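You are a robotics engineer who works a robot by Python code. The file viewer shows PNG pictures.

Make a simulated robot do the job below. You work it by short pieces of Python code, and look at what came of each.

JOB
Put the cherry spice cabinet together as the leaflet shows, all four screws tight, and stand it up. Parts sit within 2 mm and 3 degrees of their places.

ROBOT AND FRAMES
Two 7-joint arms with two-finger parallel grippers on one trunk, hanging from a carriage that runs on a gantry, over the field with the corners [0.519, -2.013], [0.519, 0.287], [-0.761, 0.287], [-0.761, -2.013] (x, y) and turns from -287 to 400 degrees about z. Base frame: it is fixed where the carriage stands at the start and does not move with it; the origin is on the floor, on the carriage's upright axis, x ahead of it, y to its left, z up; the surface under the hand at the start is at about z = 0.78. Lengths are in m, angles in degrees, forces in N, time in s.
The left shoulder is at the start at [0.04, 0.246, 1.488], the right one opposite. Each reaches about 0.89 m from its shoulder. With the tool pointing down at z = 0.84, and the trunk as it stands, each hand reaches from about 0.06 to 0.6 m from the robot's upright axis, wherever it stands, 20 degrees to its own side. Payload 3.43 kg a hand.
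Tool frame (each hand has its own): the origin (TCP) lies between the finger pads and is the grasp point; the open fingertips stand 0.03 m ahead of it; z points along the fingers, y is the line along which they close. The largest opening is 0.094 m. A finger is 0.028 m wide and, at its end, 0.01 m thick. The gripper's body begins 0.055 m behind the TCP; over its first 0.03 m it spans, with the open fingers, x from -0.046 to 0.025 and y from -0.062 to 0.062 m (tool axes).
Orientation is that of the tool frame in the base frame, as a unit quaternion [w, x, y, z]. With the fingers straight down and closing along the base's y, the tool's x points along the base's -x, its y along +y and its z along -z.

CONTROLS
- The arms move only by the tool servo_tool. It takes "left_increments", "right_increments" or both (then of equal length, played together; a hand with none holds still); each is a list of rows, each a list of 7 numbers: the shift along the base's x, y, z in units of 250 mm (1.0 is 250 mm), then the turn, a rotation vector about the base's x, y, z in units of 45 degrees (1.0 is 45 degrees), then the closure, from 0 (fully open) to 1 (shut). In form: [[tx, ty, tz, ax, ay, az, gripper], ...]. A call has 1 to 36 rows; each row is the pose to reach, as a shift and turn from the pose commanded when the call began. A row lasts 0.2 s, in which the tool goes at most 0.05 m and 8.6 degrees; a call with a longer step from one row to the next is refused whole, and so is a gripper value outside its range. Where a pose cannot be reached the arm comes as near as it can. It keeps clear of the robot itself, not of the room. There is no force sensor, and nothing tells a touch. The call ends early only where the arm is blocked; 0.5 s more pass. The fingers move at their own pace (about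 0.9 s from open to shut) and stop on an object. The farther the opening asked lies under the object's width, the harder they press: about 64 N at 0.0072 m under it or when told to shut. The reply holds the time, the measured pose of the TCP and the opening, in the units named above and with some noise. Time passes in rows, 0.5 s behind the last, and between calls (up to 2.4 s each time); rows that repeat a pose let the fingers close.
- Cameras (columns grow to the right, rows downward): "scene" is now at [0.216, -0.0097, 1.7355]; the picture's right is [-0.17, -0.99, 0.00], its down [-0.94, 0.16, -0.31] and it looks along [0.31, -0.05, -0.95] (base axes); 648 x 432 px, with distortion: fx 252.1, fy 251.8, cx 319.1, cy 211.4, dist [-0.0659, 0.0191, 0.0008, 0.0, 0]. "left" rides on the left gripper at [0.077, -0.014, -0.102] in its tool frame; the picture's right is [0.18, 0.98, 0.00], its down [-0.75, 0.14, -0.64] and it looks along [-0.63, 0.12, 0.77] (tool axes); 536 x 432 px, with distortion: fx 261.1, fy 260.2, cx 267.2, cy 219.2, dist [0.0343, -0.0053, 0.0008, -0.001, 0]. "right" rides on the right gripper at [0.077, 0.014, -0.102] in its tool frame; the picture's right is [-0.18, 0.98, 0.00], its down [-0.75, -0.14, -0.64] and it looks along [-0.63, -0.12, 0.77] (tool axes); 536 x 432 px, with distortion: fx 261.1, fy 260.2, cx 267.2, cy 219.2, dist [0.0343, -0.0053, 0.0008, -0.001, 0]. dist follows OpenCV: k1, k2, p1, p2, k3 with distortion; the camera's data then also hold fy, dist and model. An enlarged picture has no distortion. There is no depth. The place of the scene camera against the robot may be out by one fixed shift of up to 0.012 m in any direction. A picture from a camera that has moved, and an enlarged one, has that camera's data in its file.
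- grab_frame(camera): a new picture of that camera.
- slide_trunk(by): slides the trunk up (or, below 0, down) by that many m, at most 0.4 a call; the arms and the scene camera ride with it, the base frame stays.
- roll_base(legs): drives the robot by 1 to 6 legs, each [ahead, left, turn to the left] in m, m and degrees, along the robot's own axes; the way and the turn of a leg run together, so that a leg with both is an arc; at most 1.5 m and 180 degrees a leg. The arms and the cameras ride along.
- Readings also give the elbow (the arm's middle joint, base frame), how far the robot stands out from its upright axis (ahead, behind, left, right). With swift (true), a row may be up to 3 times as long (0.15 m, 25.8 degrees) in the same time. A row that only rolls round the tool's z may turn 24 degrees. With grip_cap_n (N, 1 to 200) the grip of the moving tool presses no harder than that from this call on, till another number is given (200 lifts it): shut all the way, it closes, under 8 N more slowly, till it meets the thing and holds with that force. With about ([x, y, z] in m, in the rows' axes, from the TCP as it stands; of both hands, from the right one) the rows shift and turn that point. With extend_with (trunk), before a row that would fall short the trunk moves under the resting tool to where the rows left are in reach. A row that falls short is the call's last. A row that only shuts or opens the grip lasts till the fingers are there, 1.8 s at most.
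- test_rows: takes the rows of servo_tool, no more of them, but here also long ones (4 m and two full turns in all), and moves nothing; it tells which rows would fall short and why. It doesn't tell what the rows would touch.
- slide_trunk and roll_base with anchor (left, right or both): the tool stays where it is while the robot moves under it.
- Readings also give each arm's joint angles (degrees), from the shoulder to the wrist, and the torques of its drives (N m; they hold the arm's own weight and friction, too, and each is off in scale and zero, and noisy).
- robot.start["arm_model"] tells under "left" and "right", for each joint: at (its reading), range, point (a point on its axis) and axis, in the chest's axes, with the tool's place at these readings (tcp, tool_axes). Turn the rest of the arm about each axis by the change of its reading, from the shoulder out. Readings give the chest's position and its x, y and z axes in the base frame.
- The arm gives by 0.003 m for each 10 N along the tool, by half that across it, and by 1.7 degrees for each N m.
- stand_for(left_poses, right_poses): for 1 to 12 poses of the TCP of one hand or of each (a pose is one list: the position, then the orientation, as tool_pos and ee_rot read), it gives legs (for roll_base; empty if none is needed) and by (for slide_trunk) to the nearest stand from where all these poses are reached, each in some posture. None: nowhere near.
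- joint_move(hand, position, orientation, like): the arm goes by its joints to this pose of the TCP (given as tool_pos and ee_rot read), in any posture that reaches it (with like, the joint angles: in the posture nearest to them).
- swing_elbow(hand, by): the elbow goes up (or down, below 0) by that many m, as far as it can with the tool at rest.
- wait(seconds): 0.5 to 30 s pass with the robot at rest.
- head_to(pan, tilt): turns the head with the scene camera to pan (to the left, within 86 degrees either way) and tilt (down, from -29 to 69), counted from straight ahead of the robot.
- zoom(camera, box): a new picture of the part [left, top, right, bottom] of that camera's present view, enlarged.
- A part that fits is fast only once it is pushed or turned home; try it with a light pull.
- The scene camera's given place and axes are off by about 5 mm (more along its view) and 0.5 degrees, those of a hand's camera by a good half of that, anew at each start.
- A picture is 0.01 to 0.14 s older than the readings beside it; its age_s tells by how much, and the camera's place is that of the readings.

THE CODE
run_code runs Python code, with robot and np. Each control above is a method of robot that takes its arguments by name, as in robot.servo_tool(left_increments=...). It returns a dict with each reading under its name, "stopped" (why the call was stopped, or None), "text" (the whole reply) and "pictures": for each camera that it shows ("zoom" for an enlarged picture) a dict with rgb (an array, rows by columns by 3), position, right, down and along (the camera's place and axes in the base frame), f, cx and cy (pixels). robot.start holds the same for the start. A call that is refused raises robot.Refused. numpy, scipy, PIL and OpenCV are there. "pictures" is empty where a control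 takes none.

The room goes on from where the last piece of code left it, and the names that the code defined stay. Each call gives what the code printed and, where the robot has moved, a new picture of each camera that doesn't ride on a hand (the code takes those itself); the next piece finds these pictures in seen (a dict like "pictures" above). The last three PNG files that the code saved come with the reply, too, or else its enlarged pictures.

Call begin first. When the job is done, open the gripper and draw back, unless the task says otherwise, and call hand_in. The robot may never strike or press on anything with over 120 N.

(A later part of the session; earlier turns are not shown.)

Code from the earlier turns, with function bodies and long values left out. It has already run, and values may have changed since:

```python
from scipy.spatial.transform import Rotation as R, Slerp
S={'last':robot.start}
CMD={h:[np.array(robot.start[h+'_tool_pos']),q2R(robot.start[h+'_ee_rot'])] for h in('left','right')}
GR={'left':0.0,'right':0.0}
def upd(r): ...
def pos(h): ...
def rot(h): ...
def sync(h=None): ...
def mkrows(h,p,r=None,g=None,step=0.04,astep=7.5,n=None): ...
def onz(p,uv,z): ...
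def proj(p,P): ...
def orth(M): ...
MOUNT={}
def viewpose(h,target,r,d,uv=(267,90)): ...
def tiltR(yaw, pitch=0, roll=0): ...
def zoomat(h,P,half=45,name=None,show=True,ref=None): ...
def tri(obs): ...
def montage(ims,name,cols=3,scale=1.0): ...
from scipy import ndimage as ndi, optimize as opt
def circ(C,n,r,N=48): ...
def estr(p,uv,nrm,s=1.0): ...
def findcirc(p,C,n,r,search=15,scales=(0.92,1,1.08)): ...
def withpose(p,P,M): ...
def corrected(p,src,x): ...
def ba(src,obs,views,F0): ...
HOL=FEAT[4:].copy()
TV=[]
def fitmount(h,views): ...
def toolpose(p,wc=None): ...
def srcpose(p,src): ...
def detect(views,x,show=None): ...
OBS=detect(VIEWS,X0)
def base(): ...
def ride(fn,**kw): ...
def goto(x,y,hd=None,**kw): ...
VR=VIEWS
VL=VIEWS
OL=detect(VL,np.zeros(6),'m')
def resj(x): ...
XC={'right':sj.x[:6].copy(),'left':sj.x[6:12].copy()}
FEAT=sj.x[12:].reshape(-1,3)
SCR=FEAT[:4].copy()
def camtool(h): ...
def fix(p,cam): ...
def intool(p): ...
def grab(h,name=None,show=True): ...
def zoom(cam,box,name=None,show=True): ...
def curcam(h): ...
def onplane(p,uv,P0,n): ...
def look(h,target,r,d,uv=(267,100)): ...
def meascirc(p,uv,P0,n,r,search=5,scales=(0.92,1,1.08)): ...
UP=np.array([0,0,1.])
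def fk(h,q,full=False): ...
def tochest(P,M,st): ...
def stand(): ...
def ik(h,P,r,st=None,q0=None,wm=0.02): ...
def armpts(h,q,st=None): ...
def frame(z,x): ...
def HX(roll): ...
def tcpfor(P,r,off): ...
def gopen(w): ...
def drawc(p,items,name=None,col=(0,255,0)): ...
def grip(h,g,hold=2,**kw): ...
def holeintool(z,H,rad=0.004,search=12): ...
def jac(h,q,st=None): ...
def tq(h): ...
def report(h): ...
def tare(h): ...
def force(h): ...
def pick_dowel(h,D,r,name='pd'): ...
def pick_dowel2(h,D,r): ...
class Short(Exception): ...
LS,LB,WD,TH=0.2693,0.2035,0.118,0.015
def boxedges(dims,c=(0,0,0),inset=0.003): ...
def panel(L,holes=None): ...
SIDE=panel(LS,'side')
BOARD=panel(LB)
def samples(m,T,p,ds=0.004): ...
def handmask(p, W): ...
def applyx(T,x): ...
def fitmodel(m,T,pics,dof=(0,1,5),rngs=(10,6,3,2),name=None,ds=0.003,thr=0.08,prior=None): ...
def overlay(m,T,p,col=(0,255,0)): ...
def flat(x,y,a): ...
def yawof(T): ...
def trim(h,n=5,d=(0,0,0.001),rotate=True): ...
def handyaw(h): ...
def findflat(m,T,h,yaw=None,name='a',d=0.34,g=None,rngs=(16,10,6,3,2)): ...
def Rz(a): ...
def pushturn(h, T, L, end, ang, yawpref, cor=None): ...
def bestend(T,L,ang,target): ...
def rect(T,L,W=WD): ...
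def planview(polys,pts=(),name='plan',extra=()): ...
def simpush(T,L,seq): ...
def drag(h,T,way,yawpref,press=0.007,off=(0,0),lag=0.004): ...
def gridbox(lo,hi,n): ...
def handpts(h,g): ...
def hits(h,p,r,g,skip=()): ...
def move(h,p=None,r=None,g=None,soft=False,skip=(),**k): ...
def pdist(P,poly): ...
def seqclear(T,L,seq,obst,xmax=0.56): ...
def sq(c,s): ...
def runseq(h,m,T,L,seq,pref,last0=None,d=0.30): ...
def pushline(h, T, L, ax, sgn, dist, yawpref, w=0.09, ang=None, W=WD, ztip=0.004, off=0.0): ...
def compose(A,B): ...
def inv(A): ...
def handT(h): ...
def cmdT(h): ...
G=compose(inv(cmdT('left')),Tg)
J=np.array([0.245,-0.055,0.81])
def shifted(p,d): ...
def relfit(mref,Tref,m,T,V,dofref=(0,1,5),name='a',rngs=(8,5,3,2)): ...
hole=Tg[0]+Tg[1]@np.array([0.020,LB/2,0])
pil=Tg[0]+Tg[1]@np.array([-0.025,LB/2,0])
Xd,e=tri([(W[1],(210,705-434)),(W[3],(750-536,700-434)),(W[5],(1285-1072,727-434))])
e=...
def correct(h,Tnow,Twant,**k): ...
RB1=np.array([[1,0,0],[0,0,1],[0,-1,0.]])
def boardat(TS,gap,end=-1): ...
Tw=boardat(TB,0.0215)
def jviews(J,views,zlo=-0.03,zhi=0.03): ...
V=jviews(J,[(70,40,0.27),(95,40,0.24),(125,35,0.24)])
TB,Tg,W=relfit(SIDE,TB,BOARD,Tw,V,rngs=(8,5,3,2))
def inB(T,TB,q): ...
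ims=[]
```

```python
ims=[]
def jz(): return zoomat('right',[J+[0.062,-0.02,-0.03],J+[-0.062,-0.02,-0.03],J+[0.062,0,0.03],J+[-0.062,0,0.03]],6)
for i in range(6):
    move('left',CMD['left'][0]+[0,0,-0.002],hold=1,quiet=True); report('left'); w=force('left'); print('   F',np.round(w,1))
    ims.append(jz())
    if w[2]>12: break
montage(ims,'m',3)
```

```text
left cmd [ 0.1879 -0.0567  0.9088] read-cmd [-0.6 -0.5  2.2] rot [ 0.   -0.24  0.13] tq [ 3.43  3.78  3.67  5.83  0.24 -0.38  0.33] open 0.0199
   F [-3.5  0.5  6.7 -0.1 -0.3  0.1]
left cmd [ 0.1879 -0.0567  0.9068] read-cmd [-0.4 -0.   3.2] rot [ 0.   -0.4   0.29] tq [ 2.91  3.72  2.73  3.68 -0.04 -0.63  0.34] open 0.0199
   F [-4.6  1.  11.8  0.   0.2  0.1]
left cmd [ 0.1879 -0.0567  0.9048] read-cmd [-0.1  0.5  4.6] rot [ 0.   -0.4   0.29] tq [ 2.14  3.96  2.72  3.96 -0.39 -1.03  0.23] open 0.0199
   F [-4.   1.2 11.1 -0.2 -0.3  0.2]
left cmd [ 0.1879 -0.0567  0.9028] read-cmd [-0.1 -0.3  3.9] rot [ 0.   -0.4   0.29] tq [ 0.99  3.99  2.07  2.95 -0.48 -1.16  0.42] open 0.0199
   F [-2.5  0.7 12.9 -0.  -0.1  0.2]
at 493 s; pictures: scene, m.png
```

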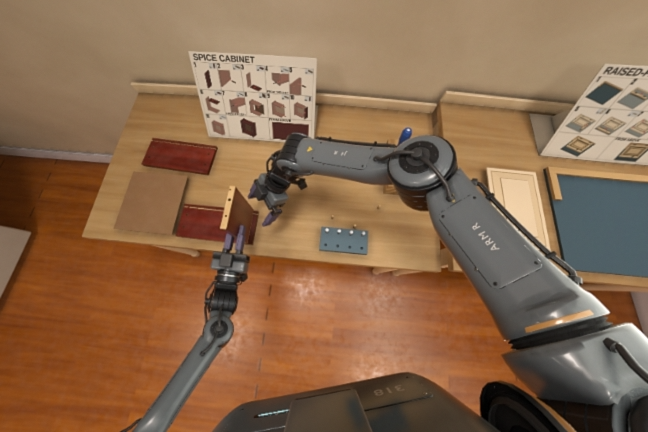

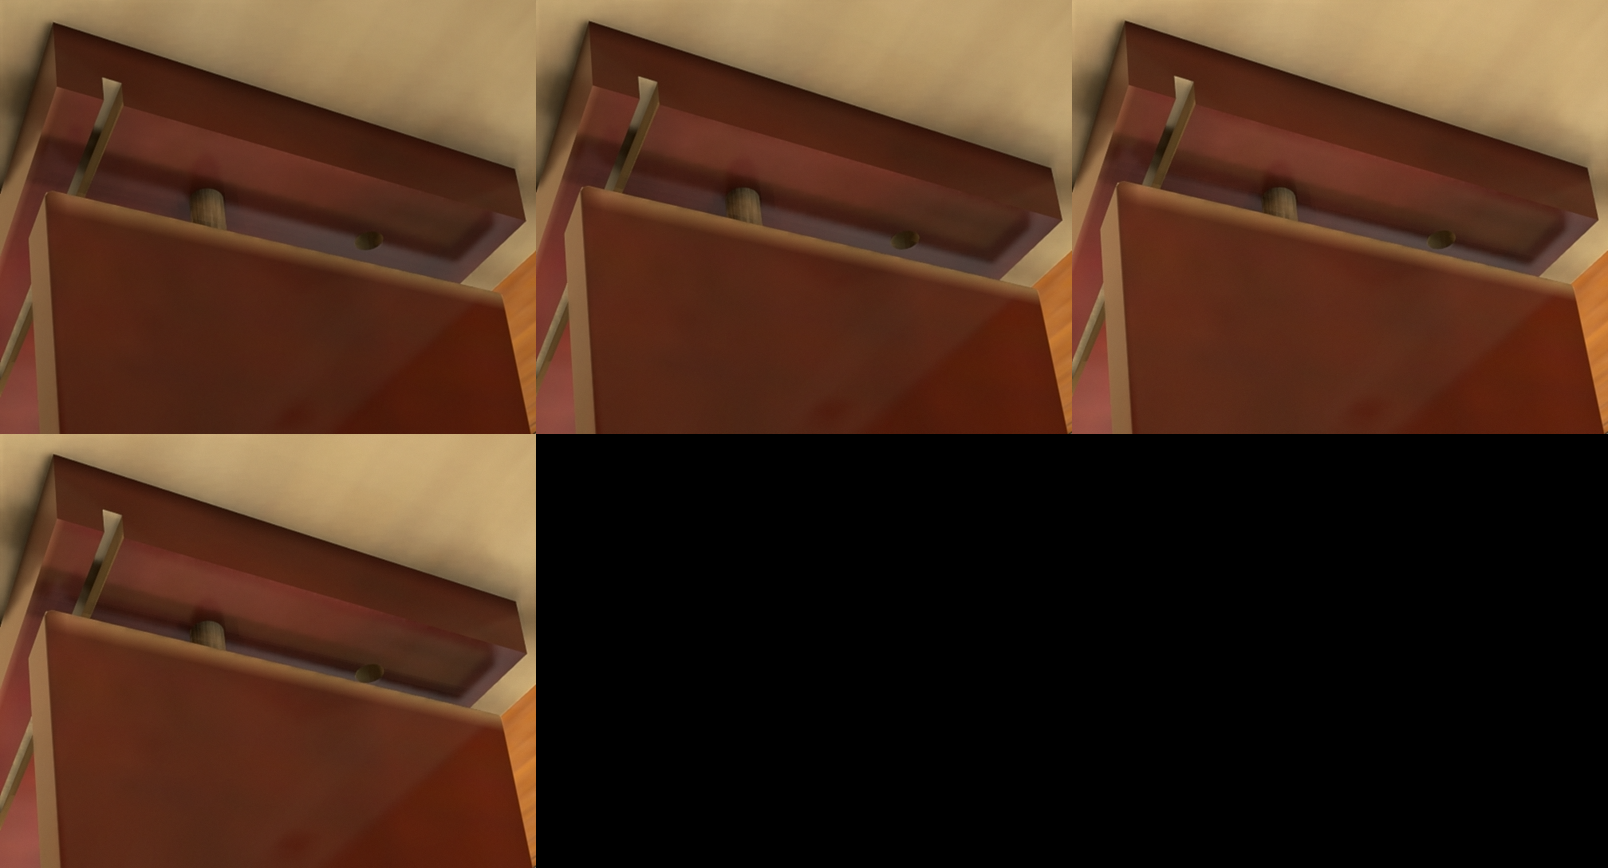

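```python
V=jviews(J,[(125,35,0.24),(95,40,0.24),(70,40,0.27)])
TB,Tg,W=relfit(SIDE,TB,BOARD,boardat(TB,0.009),V,rngs=(8,5,3,2))
print('hole',inB(Tg,TB,[0.02,LB/2,0]),'pilot',inB(Tg,TB,[-0.025,LB/2,0]))
```

```text
fit pos [0.2439 0.0576 0.7885] eul [ 0.   0.  -0.6] n 388 inl 0.61
  fit pos [0.245  0.0547 0.791 ] eul [ 0.   0.  -0.6] n 181 inl 0.60
  fit pos [0.2431 0.055  0.7908] eul [ 0.   0.  -0.6] n 146 inl 0.64
  fit pos [0.2425 0.0545 0.7909] eul [ 0.   0.  -0.6] n 212 inl 0.63
  fit pos [ 0.242  -0.0565  0.9074] eul [-89.95  -0.46  -0.47] n 567 inl 0.89
rel pos [  -0.6486 -114.096   118.9103] rel R [[1.0, 0.0079, -0.0024], [0.0024, 0.0009, 1.0], [0.008, -1.0, 0.0009]]
hole [  20.1594 -113.9544   17.3226] pilot [ -24.839  -114.0602   16.9648]
at 497 s; pictures: scene, a.png
```

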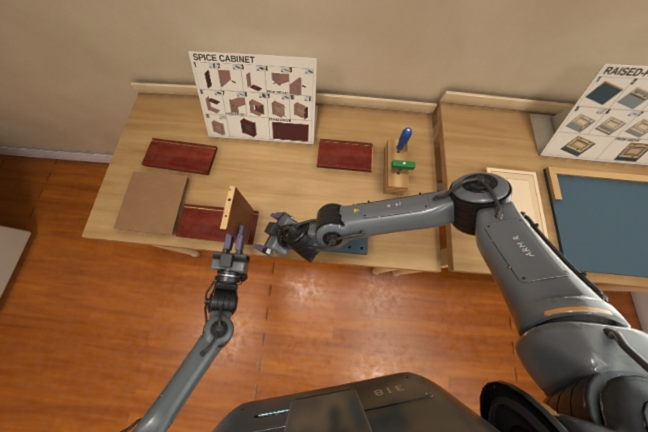

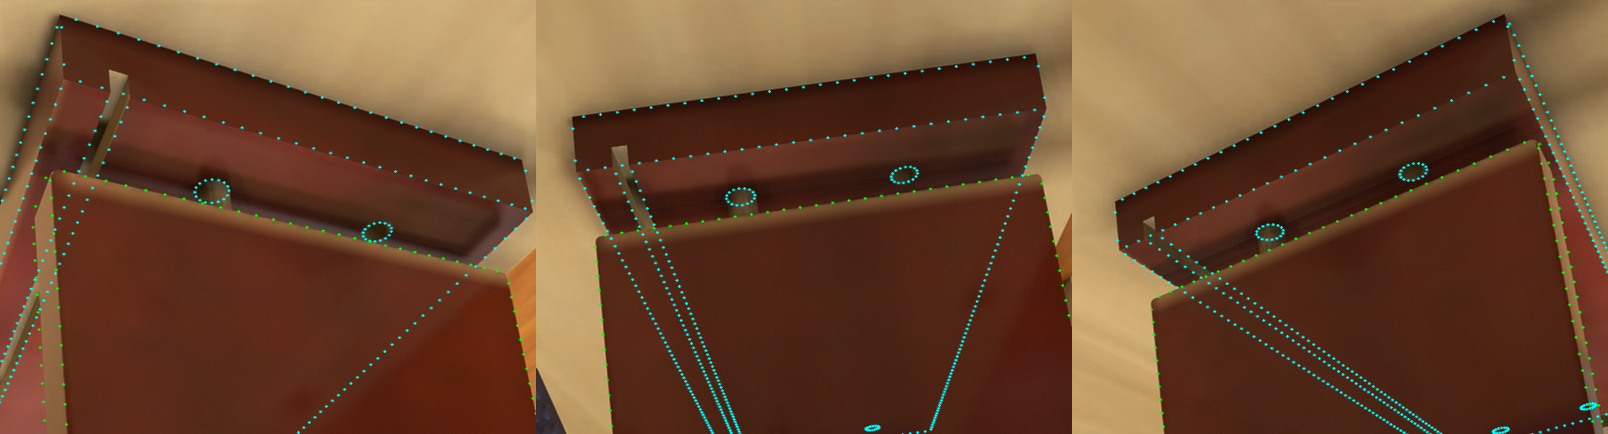

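```python
def move2(pl=None,pr=None,rl=None,rr=None,n=1,hold=1,gl=None,gr=None):
    rows={}
    for h,p,r,g in(('left',pl,rl,gl),('right',pr,rr,gr)):
        p=CMD[h][0] if p is None else np.array(p,float); r=CMD[h][1] if r is None else r
        rw=mkrows(h,p,r,g,n=n); rows[h]=(rw+[rw[-1]]*hold,p,r,g)
    res=upd(robot.servo_tool(left_increments=rows['left'][0],right_increments=rows['right'][0]))
    for h in rows:
        CMD[h]=[rows[h][1],rows[h][2]]
        if rows[h][3] is not None: GR[h]=rows[h][3]
    bad=[l for l in res['text'].split('\n') if 'out of reach' in l or 'block' in l or 'short' in l]
    if res['stopped'] or bad: print('!!!',res['stopped'],bad); sync(); raise Short('both')
    return res
move('left',CMD['left'][0]+[0,0,0.003],hold=1)
move('right',[0.22,-0.22,1.0],tiltR(80,20),g=1)
move('right',[0.25,-0.16,1.09],tiltR(90,0))
move('right',[0.258,-0.056,1.07],hold=1)
print(S['last']['right_joint angles']); grab('right','a')
```

```text
left at [ 0.1882 -0.0571  0.9069] err mm [ 0.3 -0.4  1.1] ang 0.4 open 0.0199
right at [ 0.2203 -0.2208  1.0008] err mm [ 0.3 -0.8  0.8] ang 0.2 open 0.0001
right at [ 0.2512 -0.16    1.0882] err mm [ 1.2  0.  -1.8] ang 0.2 open 0.0001
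!!! STOPPED None ['right hand out of reach, approached as far as the arm can: row 3 (row 3: joint 2 at its end (1 is at the shoulder); short by 0.019 m and 0.0 degrees)']
right at [ 0.2575 -0.0755  1.0727] err mm [ -0.5 -19.5   2.7] ang 0.2 open 0.0001
Traceback (most recent call last):
  File "code78", line 17, in <module>
    move('right',[0.258,-0.056,1.07],hold=1)
    ~~~~^^^^^^^^^^^^^^^^^^^^^^^^^^^^^^^^^^^^
  File "code56", line 24, in move
    if not res['ok'] and not soft: raise Short(h)
                                   ^^^^^^^^^^^^^^
Short: right
at 502 s; pictures: scene
```

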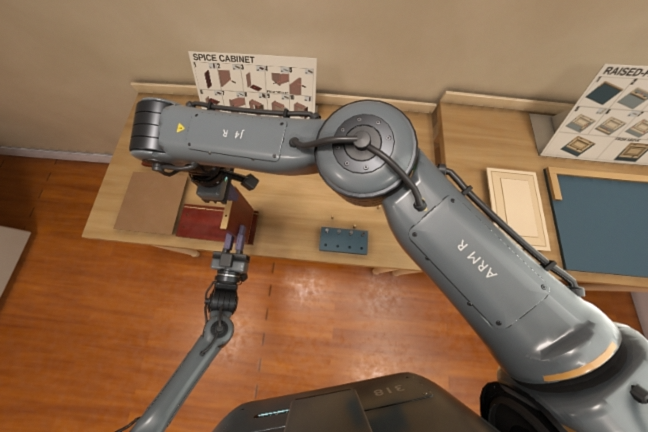

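```python
r=tiltR(90,15)
move('right',[0.258,-0.09,1.07],r); trim('right',4)
tip=np.array([0.258,-0.056,1.009]); pp=tcpfor(tip,r,[0.014,0,0.03])
move('right',pp+[0,0,0.012],r,hold=1); z=zoomat('right',tip,60,'a'); print(S['last']['right_joint angles'])
```

```text
right at [ 0.2582 -0.0897  1.0699] err mm [ 0.2  0.3 -0.1] ang 0.3 open 0.0001
right trim mm [0.3  0.35 1.5 ] deg [-0.21  0.34 -0.12]
right at [ 0.2559 -0.0497  1.0527] err mm [-2.1  0.5 -0.9] ang 0.3 open 0.0001
[88.7, -13.9, -104.9, 63.3, -61.5, 4.2, 94.1]
at 506 s; pictures: scene, a.png
```

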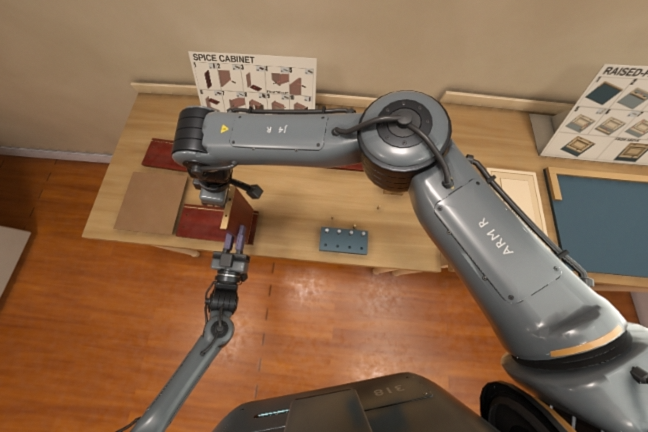

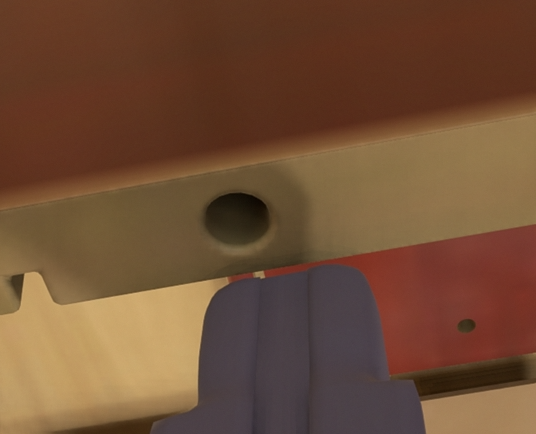

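```python
print(onz(z,[(237,219)],1.009))
move('right',pp+[0,0,0.003],hold=1); tare('right')
zl=CMD['left'][0][2]
for i in range(1,10):
    pl=CMD['left'][0].copy(); pl[2]=max(zl-0.002*max(0,i-2),0.8955)
    move2(pl,pp+[0,0,0.001-0.0025*i]); print(i,'L z %.4f (cmd %.4f) R z %.4f (cmd %.4f)'%(pos('left')[2],pl[2],pos('right')[2],CMD['right'][0][2]),'FR',np.round(force('right')[:3],1),'FL',np.round(force('left')[:3],1))
    if pos('right')[2]-CMD['right'][0][2]>0.011: break
```

```text
[[ 0.2618 -0.0555  1.009 ]]
right at [ 0.2581 -0.0497  1.0454] err mm [0.1 0.5 0.8] ang 0.3 open 0.0001
1 L z 0.9054 (cmd 0.9058) R z 1.0449 (cmd 1.0401) FR [-1.  -1.1  7.5] FL [-2.   1.1  5.8]
2 L z 0.9050 (cmd 0.9058) R z 1.0444 (cmd 1.0376) FR [-2.2 -2.5 10. ] FL [-2.4  0.9  4.5]
3 L z 0.9030 (cmd 0.9038) R z 1.0428 (cmd 1.0351) FR [-2.9 -3.8 13.5] FL [-0.5  2.   3.9]
4 L z 0.9036 (cmd 0.9018) R z 1.0418 (cmd 1.0326) FR [-4.1 -3.8 16.5] FL [0.4 1.4 4. ]
5 L z 0.9003 (cmd 0.8998) R z 1.0394 (cmd 1.0301) FR [-4.5 -4.2 17.4] FL [-1.   0.8  6.5]
6 L z 0.9000 (cmd 0.8978) R z 1.0379 (cmd 1.0276) FR [-4.  -2.4 19.3] FL [0.9 1.  6.3]
7 L z 0.8994 (cmd 0.8958) R z 1.0371 (cmd 1.0251) FR [-4.6 -3.1 22.4] FL [-3.   1.4  9. ]
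at 510 s; pictures: scene
```

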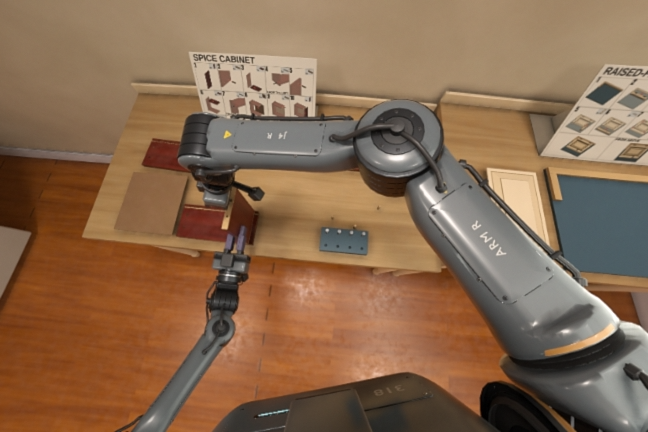

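```python
for i in range(8,12):
    pl=CMD['left'][0].copy(); pl[2]=0.8955
    move2(pl,pp+[0,0,0.001-0.0025*i]); print(i,'L z %.4f (cmd %.4f) R z %.4f (cmd %.4f)'%(pos('left')[2],pl[2],pos('right')[2],CMD['right'][0][2]),'FR',np.round(force('right')[:3],1),'FL',np.round(force('left')[:3],1))
    if force('right')[2]>38: break
move('right',pp+[0,0,0.02],step=0.008)
move('left',[*CMD['left'][0][:2],0.8968],hold=1); report('left')
move('right',[0.25,-0.18,1.07]); move('right',[0.22,-0.22,0.98],tiltR(80,30),g=0)
V=jviews(J,[(70,40,0.27),(95,40,0.24),(125,35,0.24)])
TB,Tg,W=relfit(SIDE,TB,BOARD,boardat(TB,0.0),V,rngs=(6,4,3,2))
print('hole',inB(Tg,TB,[0.02,LB/2,0]),'pilot',inB(Tg,TB,[-0.025,LB/2,0]))
montage([v[1] for v in V],'m',3)
```

```text
8 L z 0.8984 (cmd 0.8955) R z 1.0375 (cmd 1.0226) FR [-5.4 -4.4 25.8] FL [-2.7 -0.6  7.7]
9 L z 0.8980 (cmd 0.8955) R z 1.0371 (cmd 1.0201) FR [-5.1 -5.  30.6] FL [-4.6  0.5  7.6]
10 L z 0.8980 (cmd 0.8955) R z 1.0370 (cmd 1.0176) FR [-6.1 -6.1 35.9] FL [-4.8  3.2  7.3]
11 L z 0.8980 (cmd 0.8955) R z 1.0362 (cmd 1.0151) FR [-7.  -7.4 40.7] FL [-3.3  2.   6.5]
right at [ 0.2567 -0.0511  1.0619] err mm [-1.3 -0.9  0.3] ang 0.3 open 0.0001
left at [ 0.189  -0.0561  0.8966] err mm [ 1.1  0.6 -0.2] ang 0.1 open 0.0199
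left cmd [ 0.1879 -0.0567  0.8968] read-cmd [ 1.1  0.6 -0.2] rot [ 0.   -0.08  0.13] tq [4.13 3.14 3.75 7.   0.74 0.81 0.35] open 0.0199
right at [ 0.2502 -0.1795  1.0706] err mm [0.2 0.5 0.6] ang 0.4 open 0.0001
right at [ 0.2195 -0.2213  0.9824] err mm [-0.5 -1.3  2.4] ang 0.5 open 0.094
  fit pos [0.244  0.0571 0.7885] eul [ 0.    0.   -0.45] n 249 inl 0.59
  fit pos [0.2427 0.0553 0.7902] eul [ 0.    0.   -0.45] n 148 inl 0.62
  fit pos [0.2433 0.0551 0.7901] eul [ 0.    0.   -0.45] n 86 inl 0.71
  fit pos [0.2437 0.0577 0.7876] eul [ 0.    0.   -0.45] n 89 inl 0.78
  fit pos [ 0.2425 -0.0567  0.8973] eul [-90.12  -0.12  -0.65] n 475 inl 0.75
rel pos [  -0.6042 -113.8056  108.7656] rel R [[1.0, 0.002, 0.0034], [-0.0034, -0.0021, 1.0], [0.002, -1.0, -0.0021]]
hole [  19.6035 -114.0901    7.0571] pilot [ -25.3961 -113.9376    6.9648]
at 521 s; pictures: scene, a.png, m.png
```

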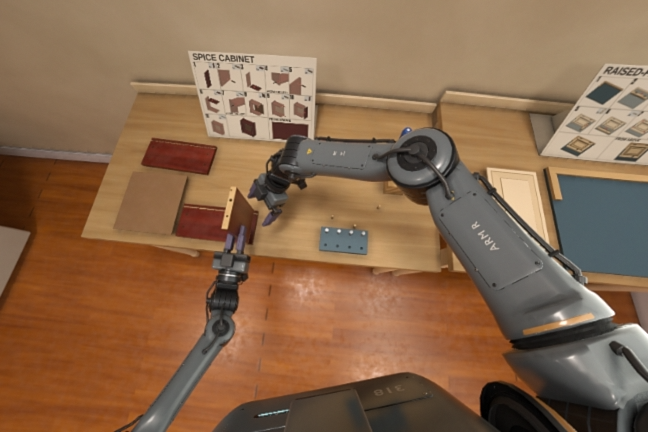

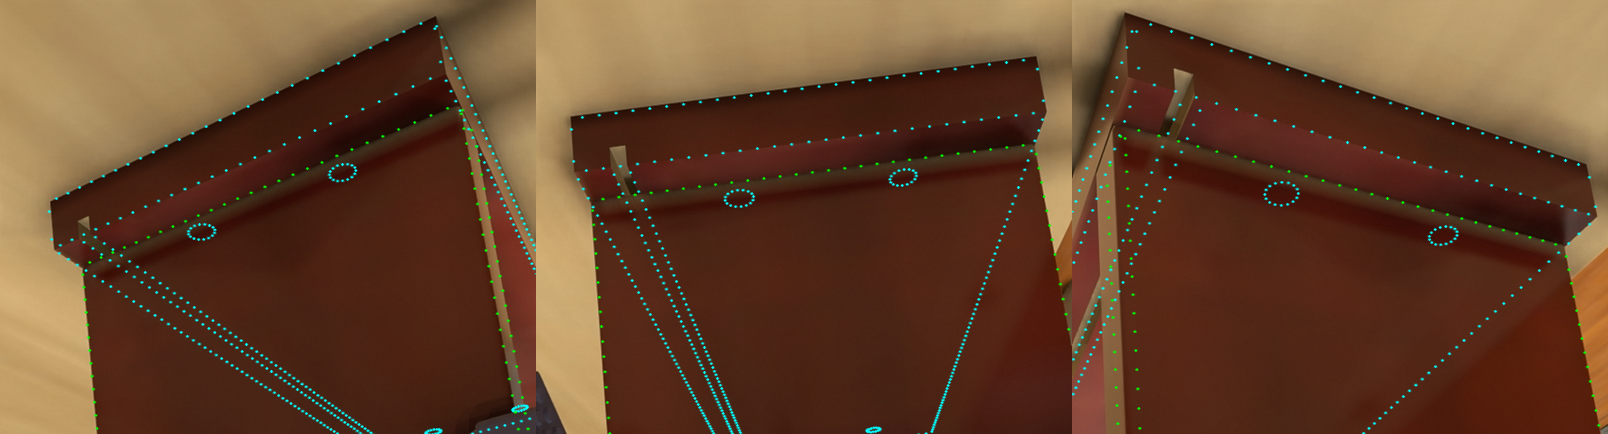

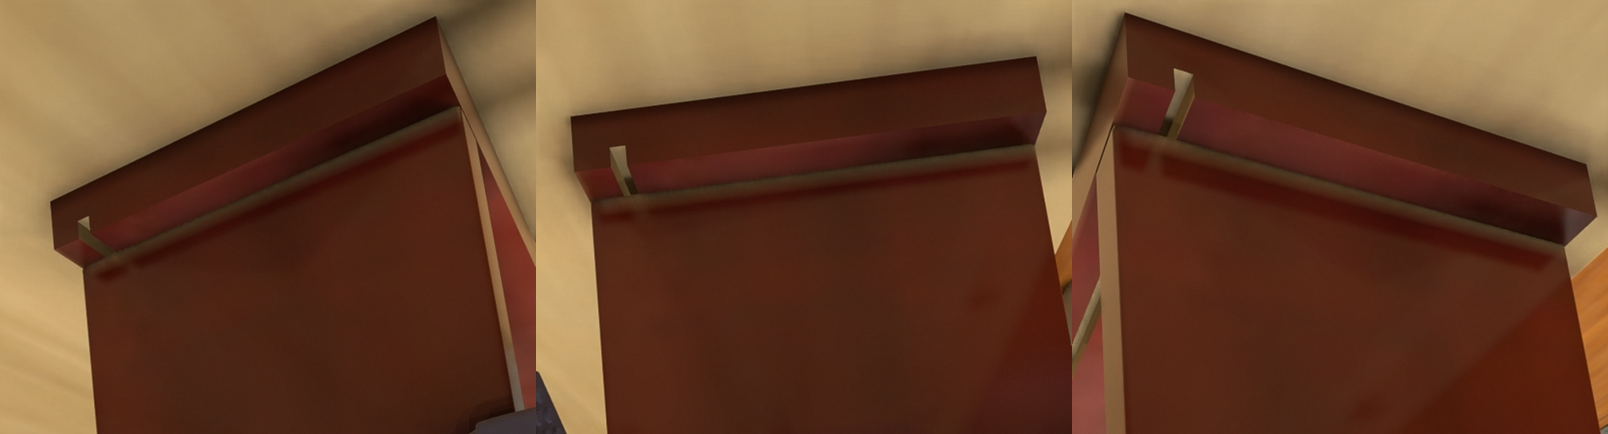

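```python
tare('left'); PL0=CMD['left'][0].copy()
ims=[];
for dz in(0.004,0.010,0.025):
    move('left',PL0+[0,0,dz],step=0.004,hold=2); report('left'); print(np.round(force('left'),2)); ims.append(jz())
ims.append(grab('right')); montage(ims,'m',2)
z=zoom('scene',[150,160,300,260],'a')
```

```text
left at [ 0.1888 -0.0569  0.8979] err mm [ 0.9 -0.2 -2.9] ang 0.4 open 0.0199
left cmd [ 0.1879 -0.0567  0.9008] read-cmd [ 0.9 -0.2 -2.9] rot [-0.24  0.25  0.21] tq [5.57 2.91 4.61 9.44 1.28 1.9  0.26] open 0.0199
[ 1.39  0.81 -6.32 -0.13  0.03 -0.15]
left at [ 0.188  -0.0558  0.9058] err mm [ 0.1  0.9 -1. ] ang 0.7 open 0.0199
left cmd [ 0.1879 -0.0567  0.9068] read-cmd [ 0.1  0.9 -1. ] rot [-0.64  0.25  0.13] tq [ 6.85  3.26  4.61  9.45  1.47  2.03 -0.01] open 0.0199
[-0.46  1.1  -6.05 -0.35  0.26 -0.1 ]
left at [ 0.1883 -0.0563  0.9216] err mm [ 0.4  0.4 -0.2] ang 0.3 open 0.0199
left cmd [ 0.1879 -0.0567  0.9218] read-cmd [ 0.4  0.4 -0.2] rot [-0.24  0.09  0.05] tq [ 6.06  3.81  4.83 10.28  1.41  1.9  -0.03] open 0.0199
[ 1.73  0.25 -8.64 -0.5  -0.29  0.  ]
at 524 s; pictures: scene, m.png, a.png
```

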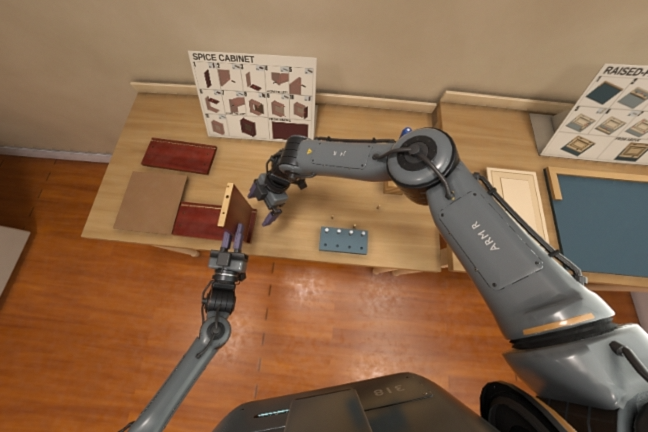

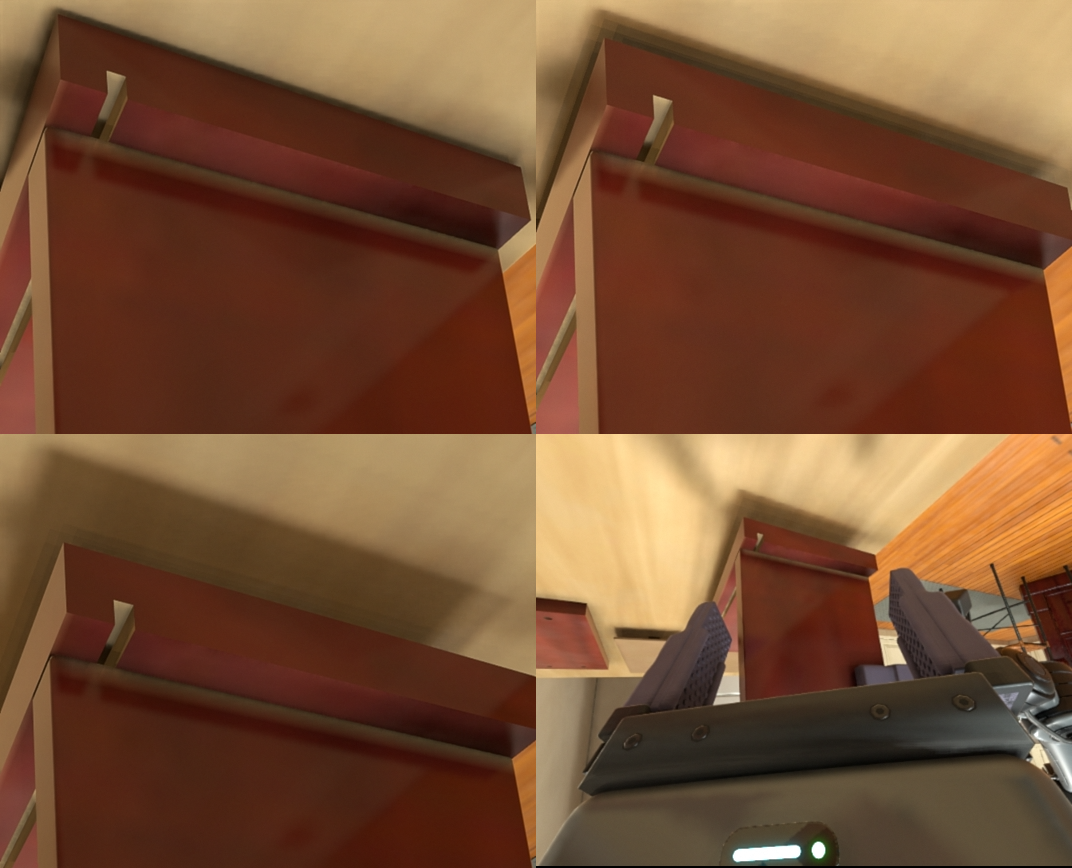

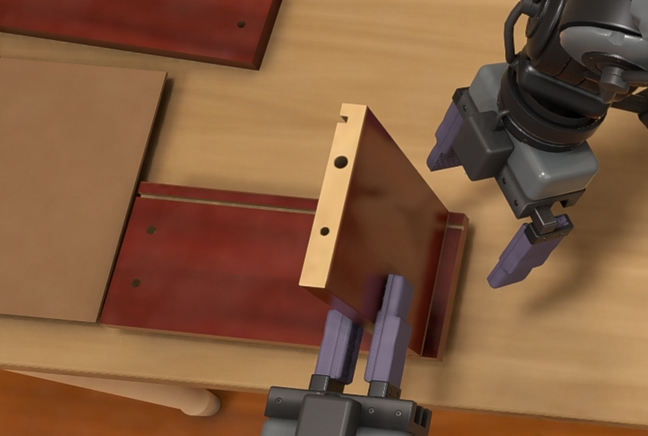

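```python
move('left',PL0+[0,0,0.0005],step=0.005,hold=1)
move('right',[0.27,-0.25,0.98],tiltR(100,10),g=gopen(0.03))
s0=SCR[3]; r=tiltR(90)
move('right',tcpfor(s0,r,[0,0,0.06]),r,hold=1)
z=zoomat('right',s0,45,'a',False); X=meascirc(z,proj(z,s0),s0,UP,0.005,25); print(X-s0)
z2=zoomat('right',HOL[3],45,'b',False); X2=meascirc(z2,proj(z2,FEAT[7]),FEAT[7],UP,0.0046,25); print(X2-FEAT[7])
montage([drawc(z,[circ(X,UP,0.005)]),drawc(z2,[circ(X2,UP,0.0046)]),grab('right')],'m',3); report('right'); print(S['last']['right_joint angles'])
```

```text
left at [ 0.1891 -0.0572  0.8969] err mm [ 1.2 -0.5 -0.4] ang 0.3 open 0.0199
right at [ 0.2701 -0.2494  0.9784] err mm [ 0.1  0.6 -1.6] ang 0.6 open 0.0299
right at [ 0.2466 -0.3247  0.8922] err mm [-0.6 -1.4 -1.4] ang 0.7 open 0.0299
  circ [ 0.2476 -0.3224  0.8336] d 9.90 q 0.85
[0.0003 0.0009 0.    ]
  circ [ 0.2032 -0.3227  0.8014] d 9.21 q 0.58
[0.     0.0008 0.    ]
right cmd [ 0.2472 -0.3233  0.8936] read-cmd [-0.6 -1.4 -1.4] rot [0.24 0.08 0.65] tq [17.03  0.24  8.72  1.01 -0.12  0.22  0.08] open 0.0299
[82.4, 13.3, -125.4, 94.0, -53.1, -9.7, 94.2]
at 529 s; pictures: scene, m.png
```

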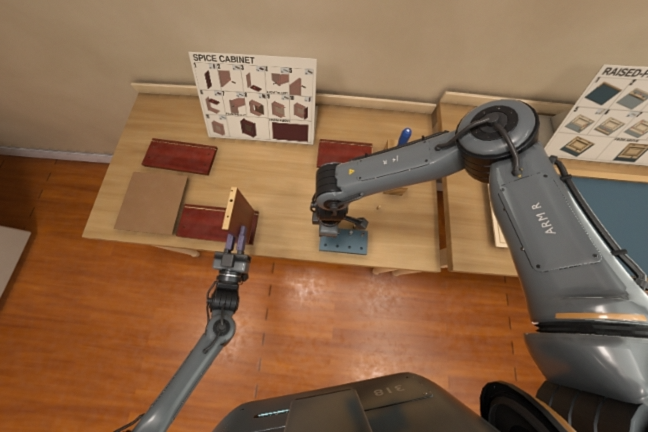

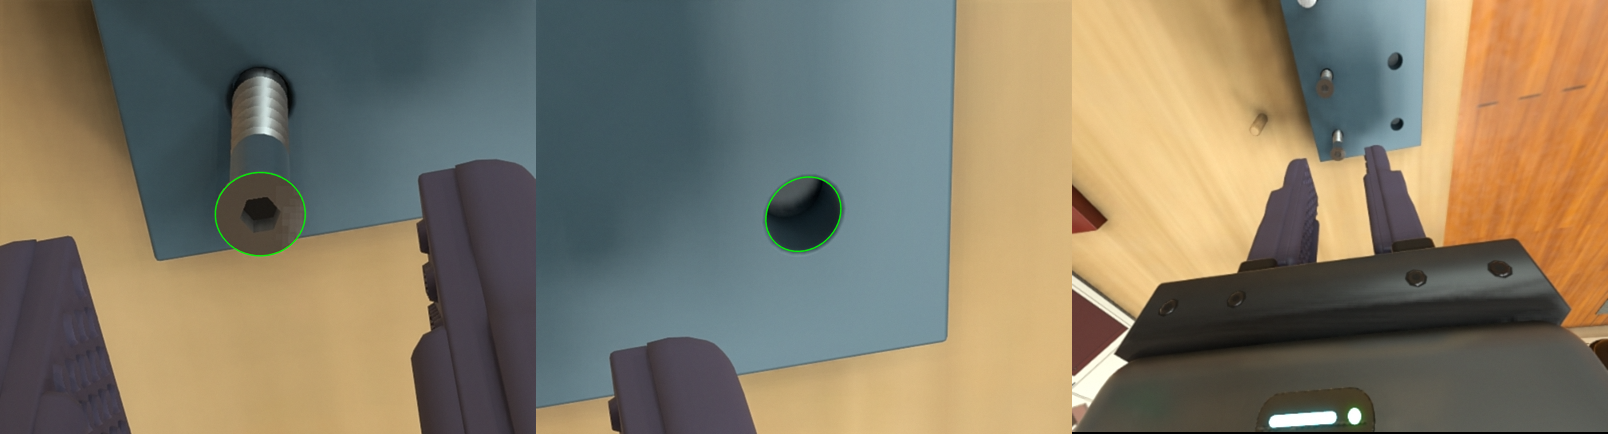

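```python
print(z['TR'].T@(X-z['TP']))
trim('right',5)
sx=np.array([0.2474,-0.3229,0.8336])
move('right',tcpfor(sx,r,[0,0,0.0215]),r,g=gopen(0.022),step=0.015,hold=1); report('right')
z=zoom('right',[225,125,315,198],'a',False); X=meascirc(z,proj(z,sx),sx,UP,0.005,25); print(z['TR'].T@(X-z['TP']))
montage([z,drawc(intool(z),[circ([0,0,0.0215],UP,0.005),circ([0,0,0.0215+0.0322],UP,0.004)])],'m',2)
```

```text
[-0.0012 -0.0017  0.0592]
right trim mm [-0.84  0.03 -0.79] deg [0.24 0.08 0.58]
right at [ 0.2477 -0.3205  0.8545] err mm [ 0.3  2.4 -0.6] ang 0.6 open 0.0221
right cmd [ 0.2474 -0.3229  0.8551] read-cmd [ 0.3  2.4 -0.6] rot [-0.32 -0.16 -0.49] tq [17.68  0.    8.38  1.92  0.03  0.13  0.06] open 0.0221
  circ [ 0.2472 -0.3232  0.8336] d 9.88 q 0.88
[ 0.0021 -0.0003  0.0213]
at 533 s; pictures: scene, m.png
```

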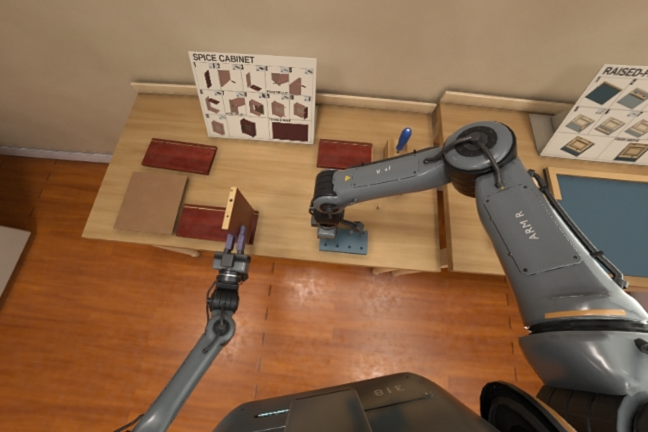

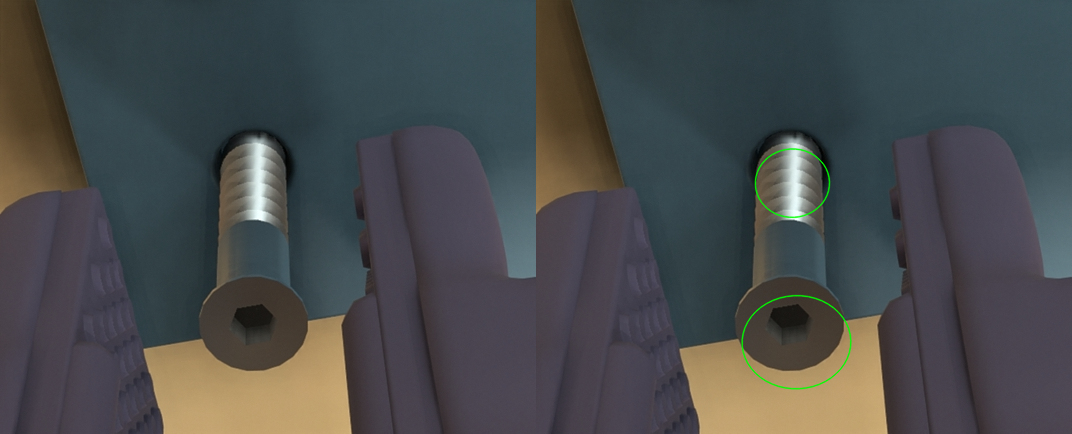

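```python
def rawzoom(h,box):
    z=robot.zoom(camera=h,box=[int(b) for b in box])['pictures']['zoom']; z['cam']=h; z['tool']=(pos(h),rot(h)); z['cmd']=(CMD[h][0].copy(),CMD[h][1]); return z
def boxat(h,P,half):
    p=curcam(h); uv=proj(p,P); lo=uv.min(0)-half*np.array([1,0.806]); hi=uv.max(0)+half*np.array([1,0.806]); W,H=536,432
    w,hh=hi-lo; w2=min(max(w,hh*W/H),W); h2=min(w2*H/W,H); c=(lo+hi)/2; x0=np.clip(c[0]-w2/2,0,W-w2); y0=np.clip(c[1]-h2/2,0,H-h2)
    return [round(x0),round(y0),round(x0+w2),round(y0+h2)]
V2=[]; sc_=SCR[2]
move('right',CMD['right'][0]+[0,0,0.03],g=gopen(0.07),step=0.015)
for k,yaw in enumerate([90,60,30,50,110,140,170,200,230,260,290,310,275,245,215,185,155,125]):
    hz=[0.045,0.075,0.11][k%3]
    move('right',sc_+[0,0,hz],tiltR(yaw),hold=1,quiet=True,astep=8.5)
    V2.append(rawzoom('right',boxat('right',[sc_,FEAT[6]],22)))
print(S['last']['right_joint angles'])
for v,uv in [((100,40,0,.2),(267,130)),((100,50,0,.24),(267,90)),((80,45,0,.2),(267,170)),((130,40,0,.2),(267,110)),((160,35,0,.2),(267,120)),((50,40,0,.2),(267,110)),((40,45,0,.22),(267,170)),((90,0,35,.2),(267,100)),((90,-30,0,.2),(267,150)),((90,0,-25,.2),(267,100))]:
    r_=tiltR(*v[:3]); P=viewpose('right',FEAT.mean(0),r_,v[3],uv); Wp=r_.apply(handpts('right',GR['right']))+P
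    if Wp[:,2].min()<0.845: print('skip',v,Wp[:,2].min()); continue
    try: move('right',P,r_,hold=1,quiet=True)
    except Short as e: print(e); continue
    V2.append(rawzoom('right',boxat('right',FEAT,10)))
SEARCH=14; O2=detect(V2,XC['right'],'m'); print(len(V2),len(O2))
```

```text
right at [ 0.2486 -0.3221  0.8858] err mm [1.2 0.8 0.7] ang 0.5 open 0.0696
[75.3, 27.4, -105.3, 104.1, -71.4, -18.5, 55.7]
skip (80, 45, 0, 0.2) 0.8260139797821311
skip (40, 45, 0, 0.22) 0.8315544228804822
skip (90, 0, 35, 0.2) 0.8383216025307696
25 87
at 571 s; pictures: scene, m.png
```

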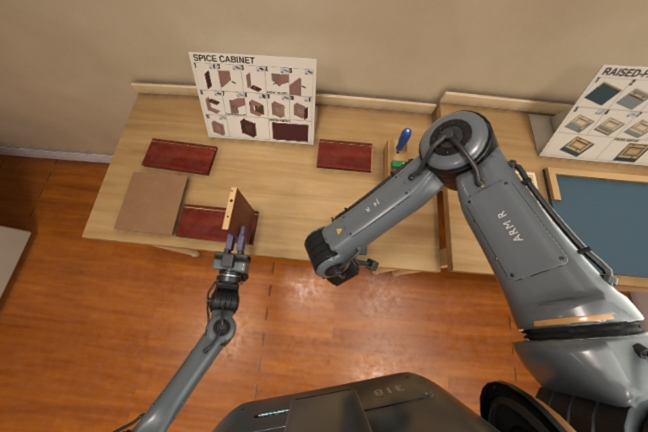

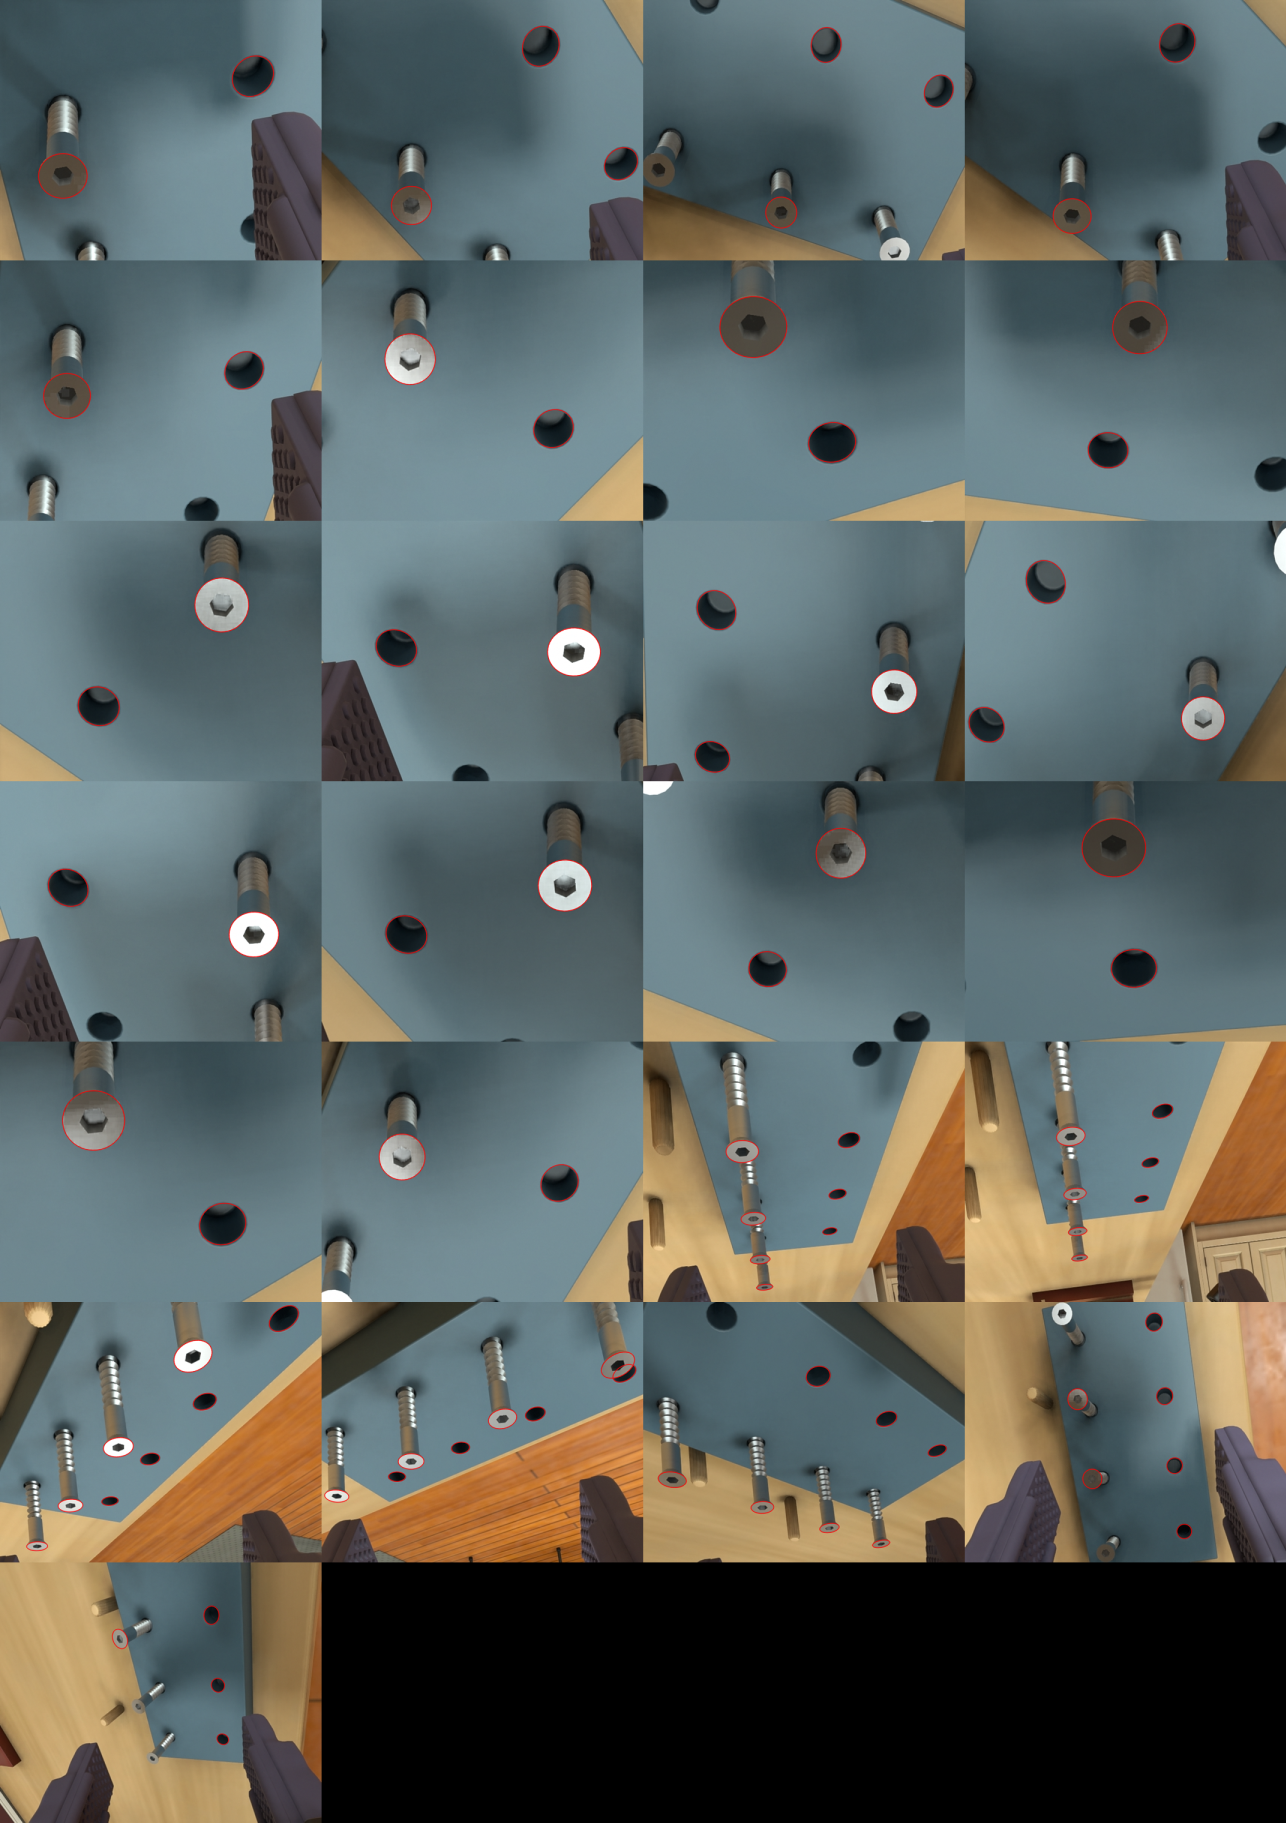

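```python
fitmount('right',VR+TV[4:]+V2)
ALLV=VR+VL+V2; ALLO=OBS+[(i+len(VR),k,c,r_) for i,k,c,r_ in OL]+[(i+len(VR)+len(VL),k,c,r_) for i,k,c,r_ in O2]
BASEP=[srcpose(p,'fus') for p in ALLV]
oi=np.array([o[0] for o in ALLO]); ok_=np.array([o[1] for o in ALLO]); oc=np.array([o[2] for o in ALLO])
isR=np.array([p['cam']=='right' for p in ALLV])[oi]; new=(oi>=len(VR)+len(VL)); ff=np.array([[p['f'],p['cx'],p['cy']] for p in ALLV])[oi]
P_=np.array([b[0] for b in BASEP])[oi]; M_=np.array([b[1] for b in BASEP])[oi]
def resj(x,usef,useoff):
    F=x[12:36].reshape(-1,3)[ok_]+new[:,None]*x[38:41]*useoff
    xs=np.where(isR[:,None],x[:6],x[6:12]); c=np.einsum('nji,nj->ni',M_,F-P_)-xs[:,:3]
    c=R.from_rotvec(xs[:,3:]).inv().apply(c); s=1+usef*np.where(isR,x[36],x[37])
    n=(oc-ff[:,1:])/ff[:,:1]
    return np.r_[((c[:,:2]/c[:,2:]*s[:,None]-n)*c[:,2:]*1000).ravel(),x[36:]*0.01]
for usef,useoff in[(0,0),(1,0),(0,1),(1,1)]:
    s=opt.least_squares(resj,np.r_[XC['right'],XC['left'],FEAT.ravel(),np.zeros(5)],args=(usef,useoff),loss='soft_l1',f_scale=0.5,x_scale=0.001)
    print(usef,useoff,'rms %.3f cost %.1f'%(np.sqrt((s.fun**2).mean()),s.cost),'f',s.x[36:38],'off',s.x[38:]*1000,s.x[12:36].reshape(-1,3)[[3,7]].tolist())
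    for h,x in(('right',s.x[:6]),('left',s.x[6:12])):
        t,M=MOUNT[h]; print('    ',h,t+M@x[:3],np.degrees(x[3:]))
    S[('ba',usef,useoff)]=s
```

```text
(array([ 0.0778,  0.0146, -0.1007]), array([[-0.1845, -0.7531, -0.6315],
       [ 0.9828, -0.1417, -0.1181],
       [-0.0006, -0.6424,  0.7663]])) [0.0009 0.0013 0.001 ]
0 0 rms 0.436 cost 46.2 f [0. 0.] off [0. 0. 0.] [[0.24711705497519815, -0.3233315661310218, 0.8338960575933759], [0.20313791766052114, -0.32348831579621373, 0.8016904242474876]]
     right [ 0.0752  0.0122 -0.1013] [0.073  0.4907 0.1012]
     left [ 0.0773 -0.0135 -0.1016] [ 0.1813  0.0713 -0.8438]
1 0 rms 0.435 cost 46.0 f [-0.0048 -0.0006] off [0. 0. 0.] [[0.24711895228048575, -0.3233329058695601, 0.8338942846048784], [0.20315300795598285, -0.32349454280092743, 0.8017108036818259]]
     right [ 0.0749  0.0121 -0.1003] [-0.0074  0.4934  0.1009]
     left [ 0.0772 -0.0135 -0.1015] [ 0.169   0.0695 -0.8436]
0 1 rms 0.430 cost 45.3 f [ 0. -0.] off [-0.0639 -0.11    0.4609] [[0.24715322844010418, -0.3233089812322479, 0.8336685198193458], [0.20318965536379469, -0.32347231249283626, 0.8014657357149695]]
     right [ 0.0751  0.0122 -0.1012] [0.0963 0.4954 0.0917]
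     left [ 0.0774 -0.0134 -0.1013] [ 0.147   0.0652 -0.851 ]
1 1 rms 0.429 cost 45.2 f [-0.003  -0.0006] off [-0.0663 -0.0932  0.4341] [[0.24715380697616712, -0.32331333756130165, 0.8336814047590607], [0.20319970854420422, -0.32348056094508687, 0.8014911219183766]]
     right [ 0.0748  0.0121 -0.1006] [0.0456 0.4961 0.0925]
     left [ 0.0773 -0.0134 -0.1012] [ 0.1365  0.064  -0.8506]
at 571 s; pictures: none, as the robot has not moved
```

```python
s=S[('ba',0,0)]; XC={'right':s.x[:6].copy(),'left':s.x[6:12].copy()}; FEAT=s.x[12:36].reshape(-1,3); SCR=FEAT[:4].copy()
cs=[[(51,202),(35,117),(53,13)],[(54,249),(39,172),(56,78)],[(436,17),(500,57),(515,165)],[(446,76),(510,111),(525,216)],[(83,268),(56,202),(42,125)],[(461,107),(499,144),(492,246)]]
C=[]
for c in cs:
    X,e=tri([(V[i][1],c[i]) for i in range(3)]); C.append(X); print(X,e*1000)
print(np.linalg.norm(C[0]-C[2]),np.linalg.norm(C[1]-C[3]),np.linalg.norm(C[4]-C[5]))
```

```text
[ 0.303  -0.0757  0.7786] [0.7264 0.6516 0.92  ]
[ 0.303  -0.0757  0.7944] [0.5085 0.7217 0.7119]
[ 0.1823 -0.0754  0.7792] [0.6115 0.6135 0.8252]
[ 0.1824 -0.0754  0.795 ] [0.9323 0.6588 0.9648]
[ 0.3027 -0.063   0.7948] [0.6195 0.7698 0.9237]
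[ 0.1823 -0.0623  0.7949] [0.965  0.7545 1.0846]
0.12069507790725209 0.12061573866250616 0.1203423609112379
at 571 s; pictures: none, as the robot has not moved
```

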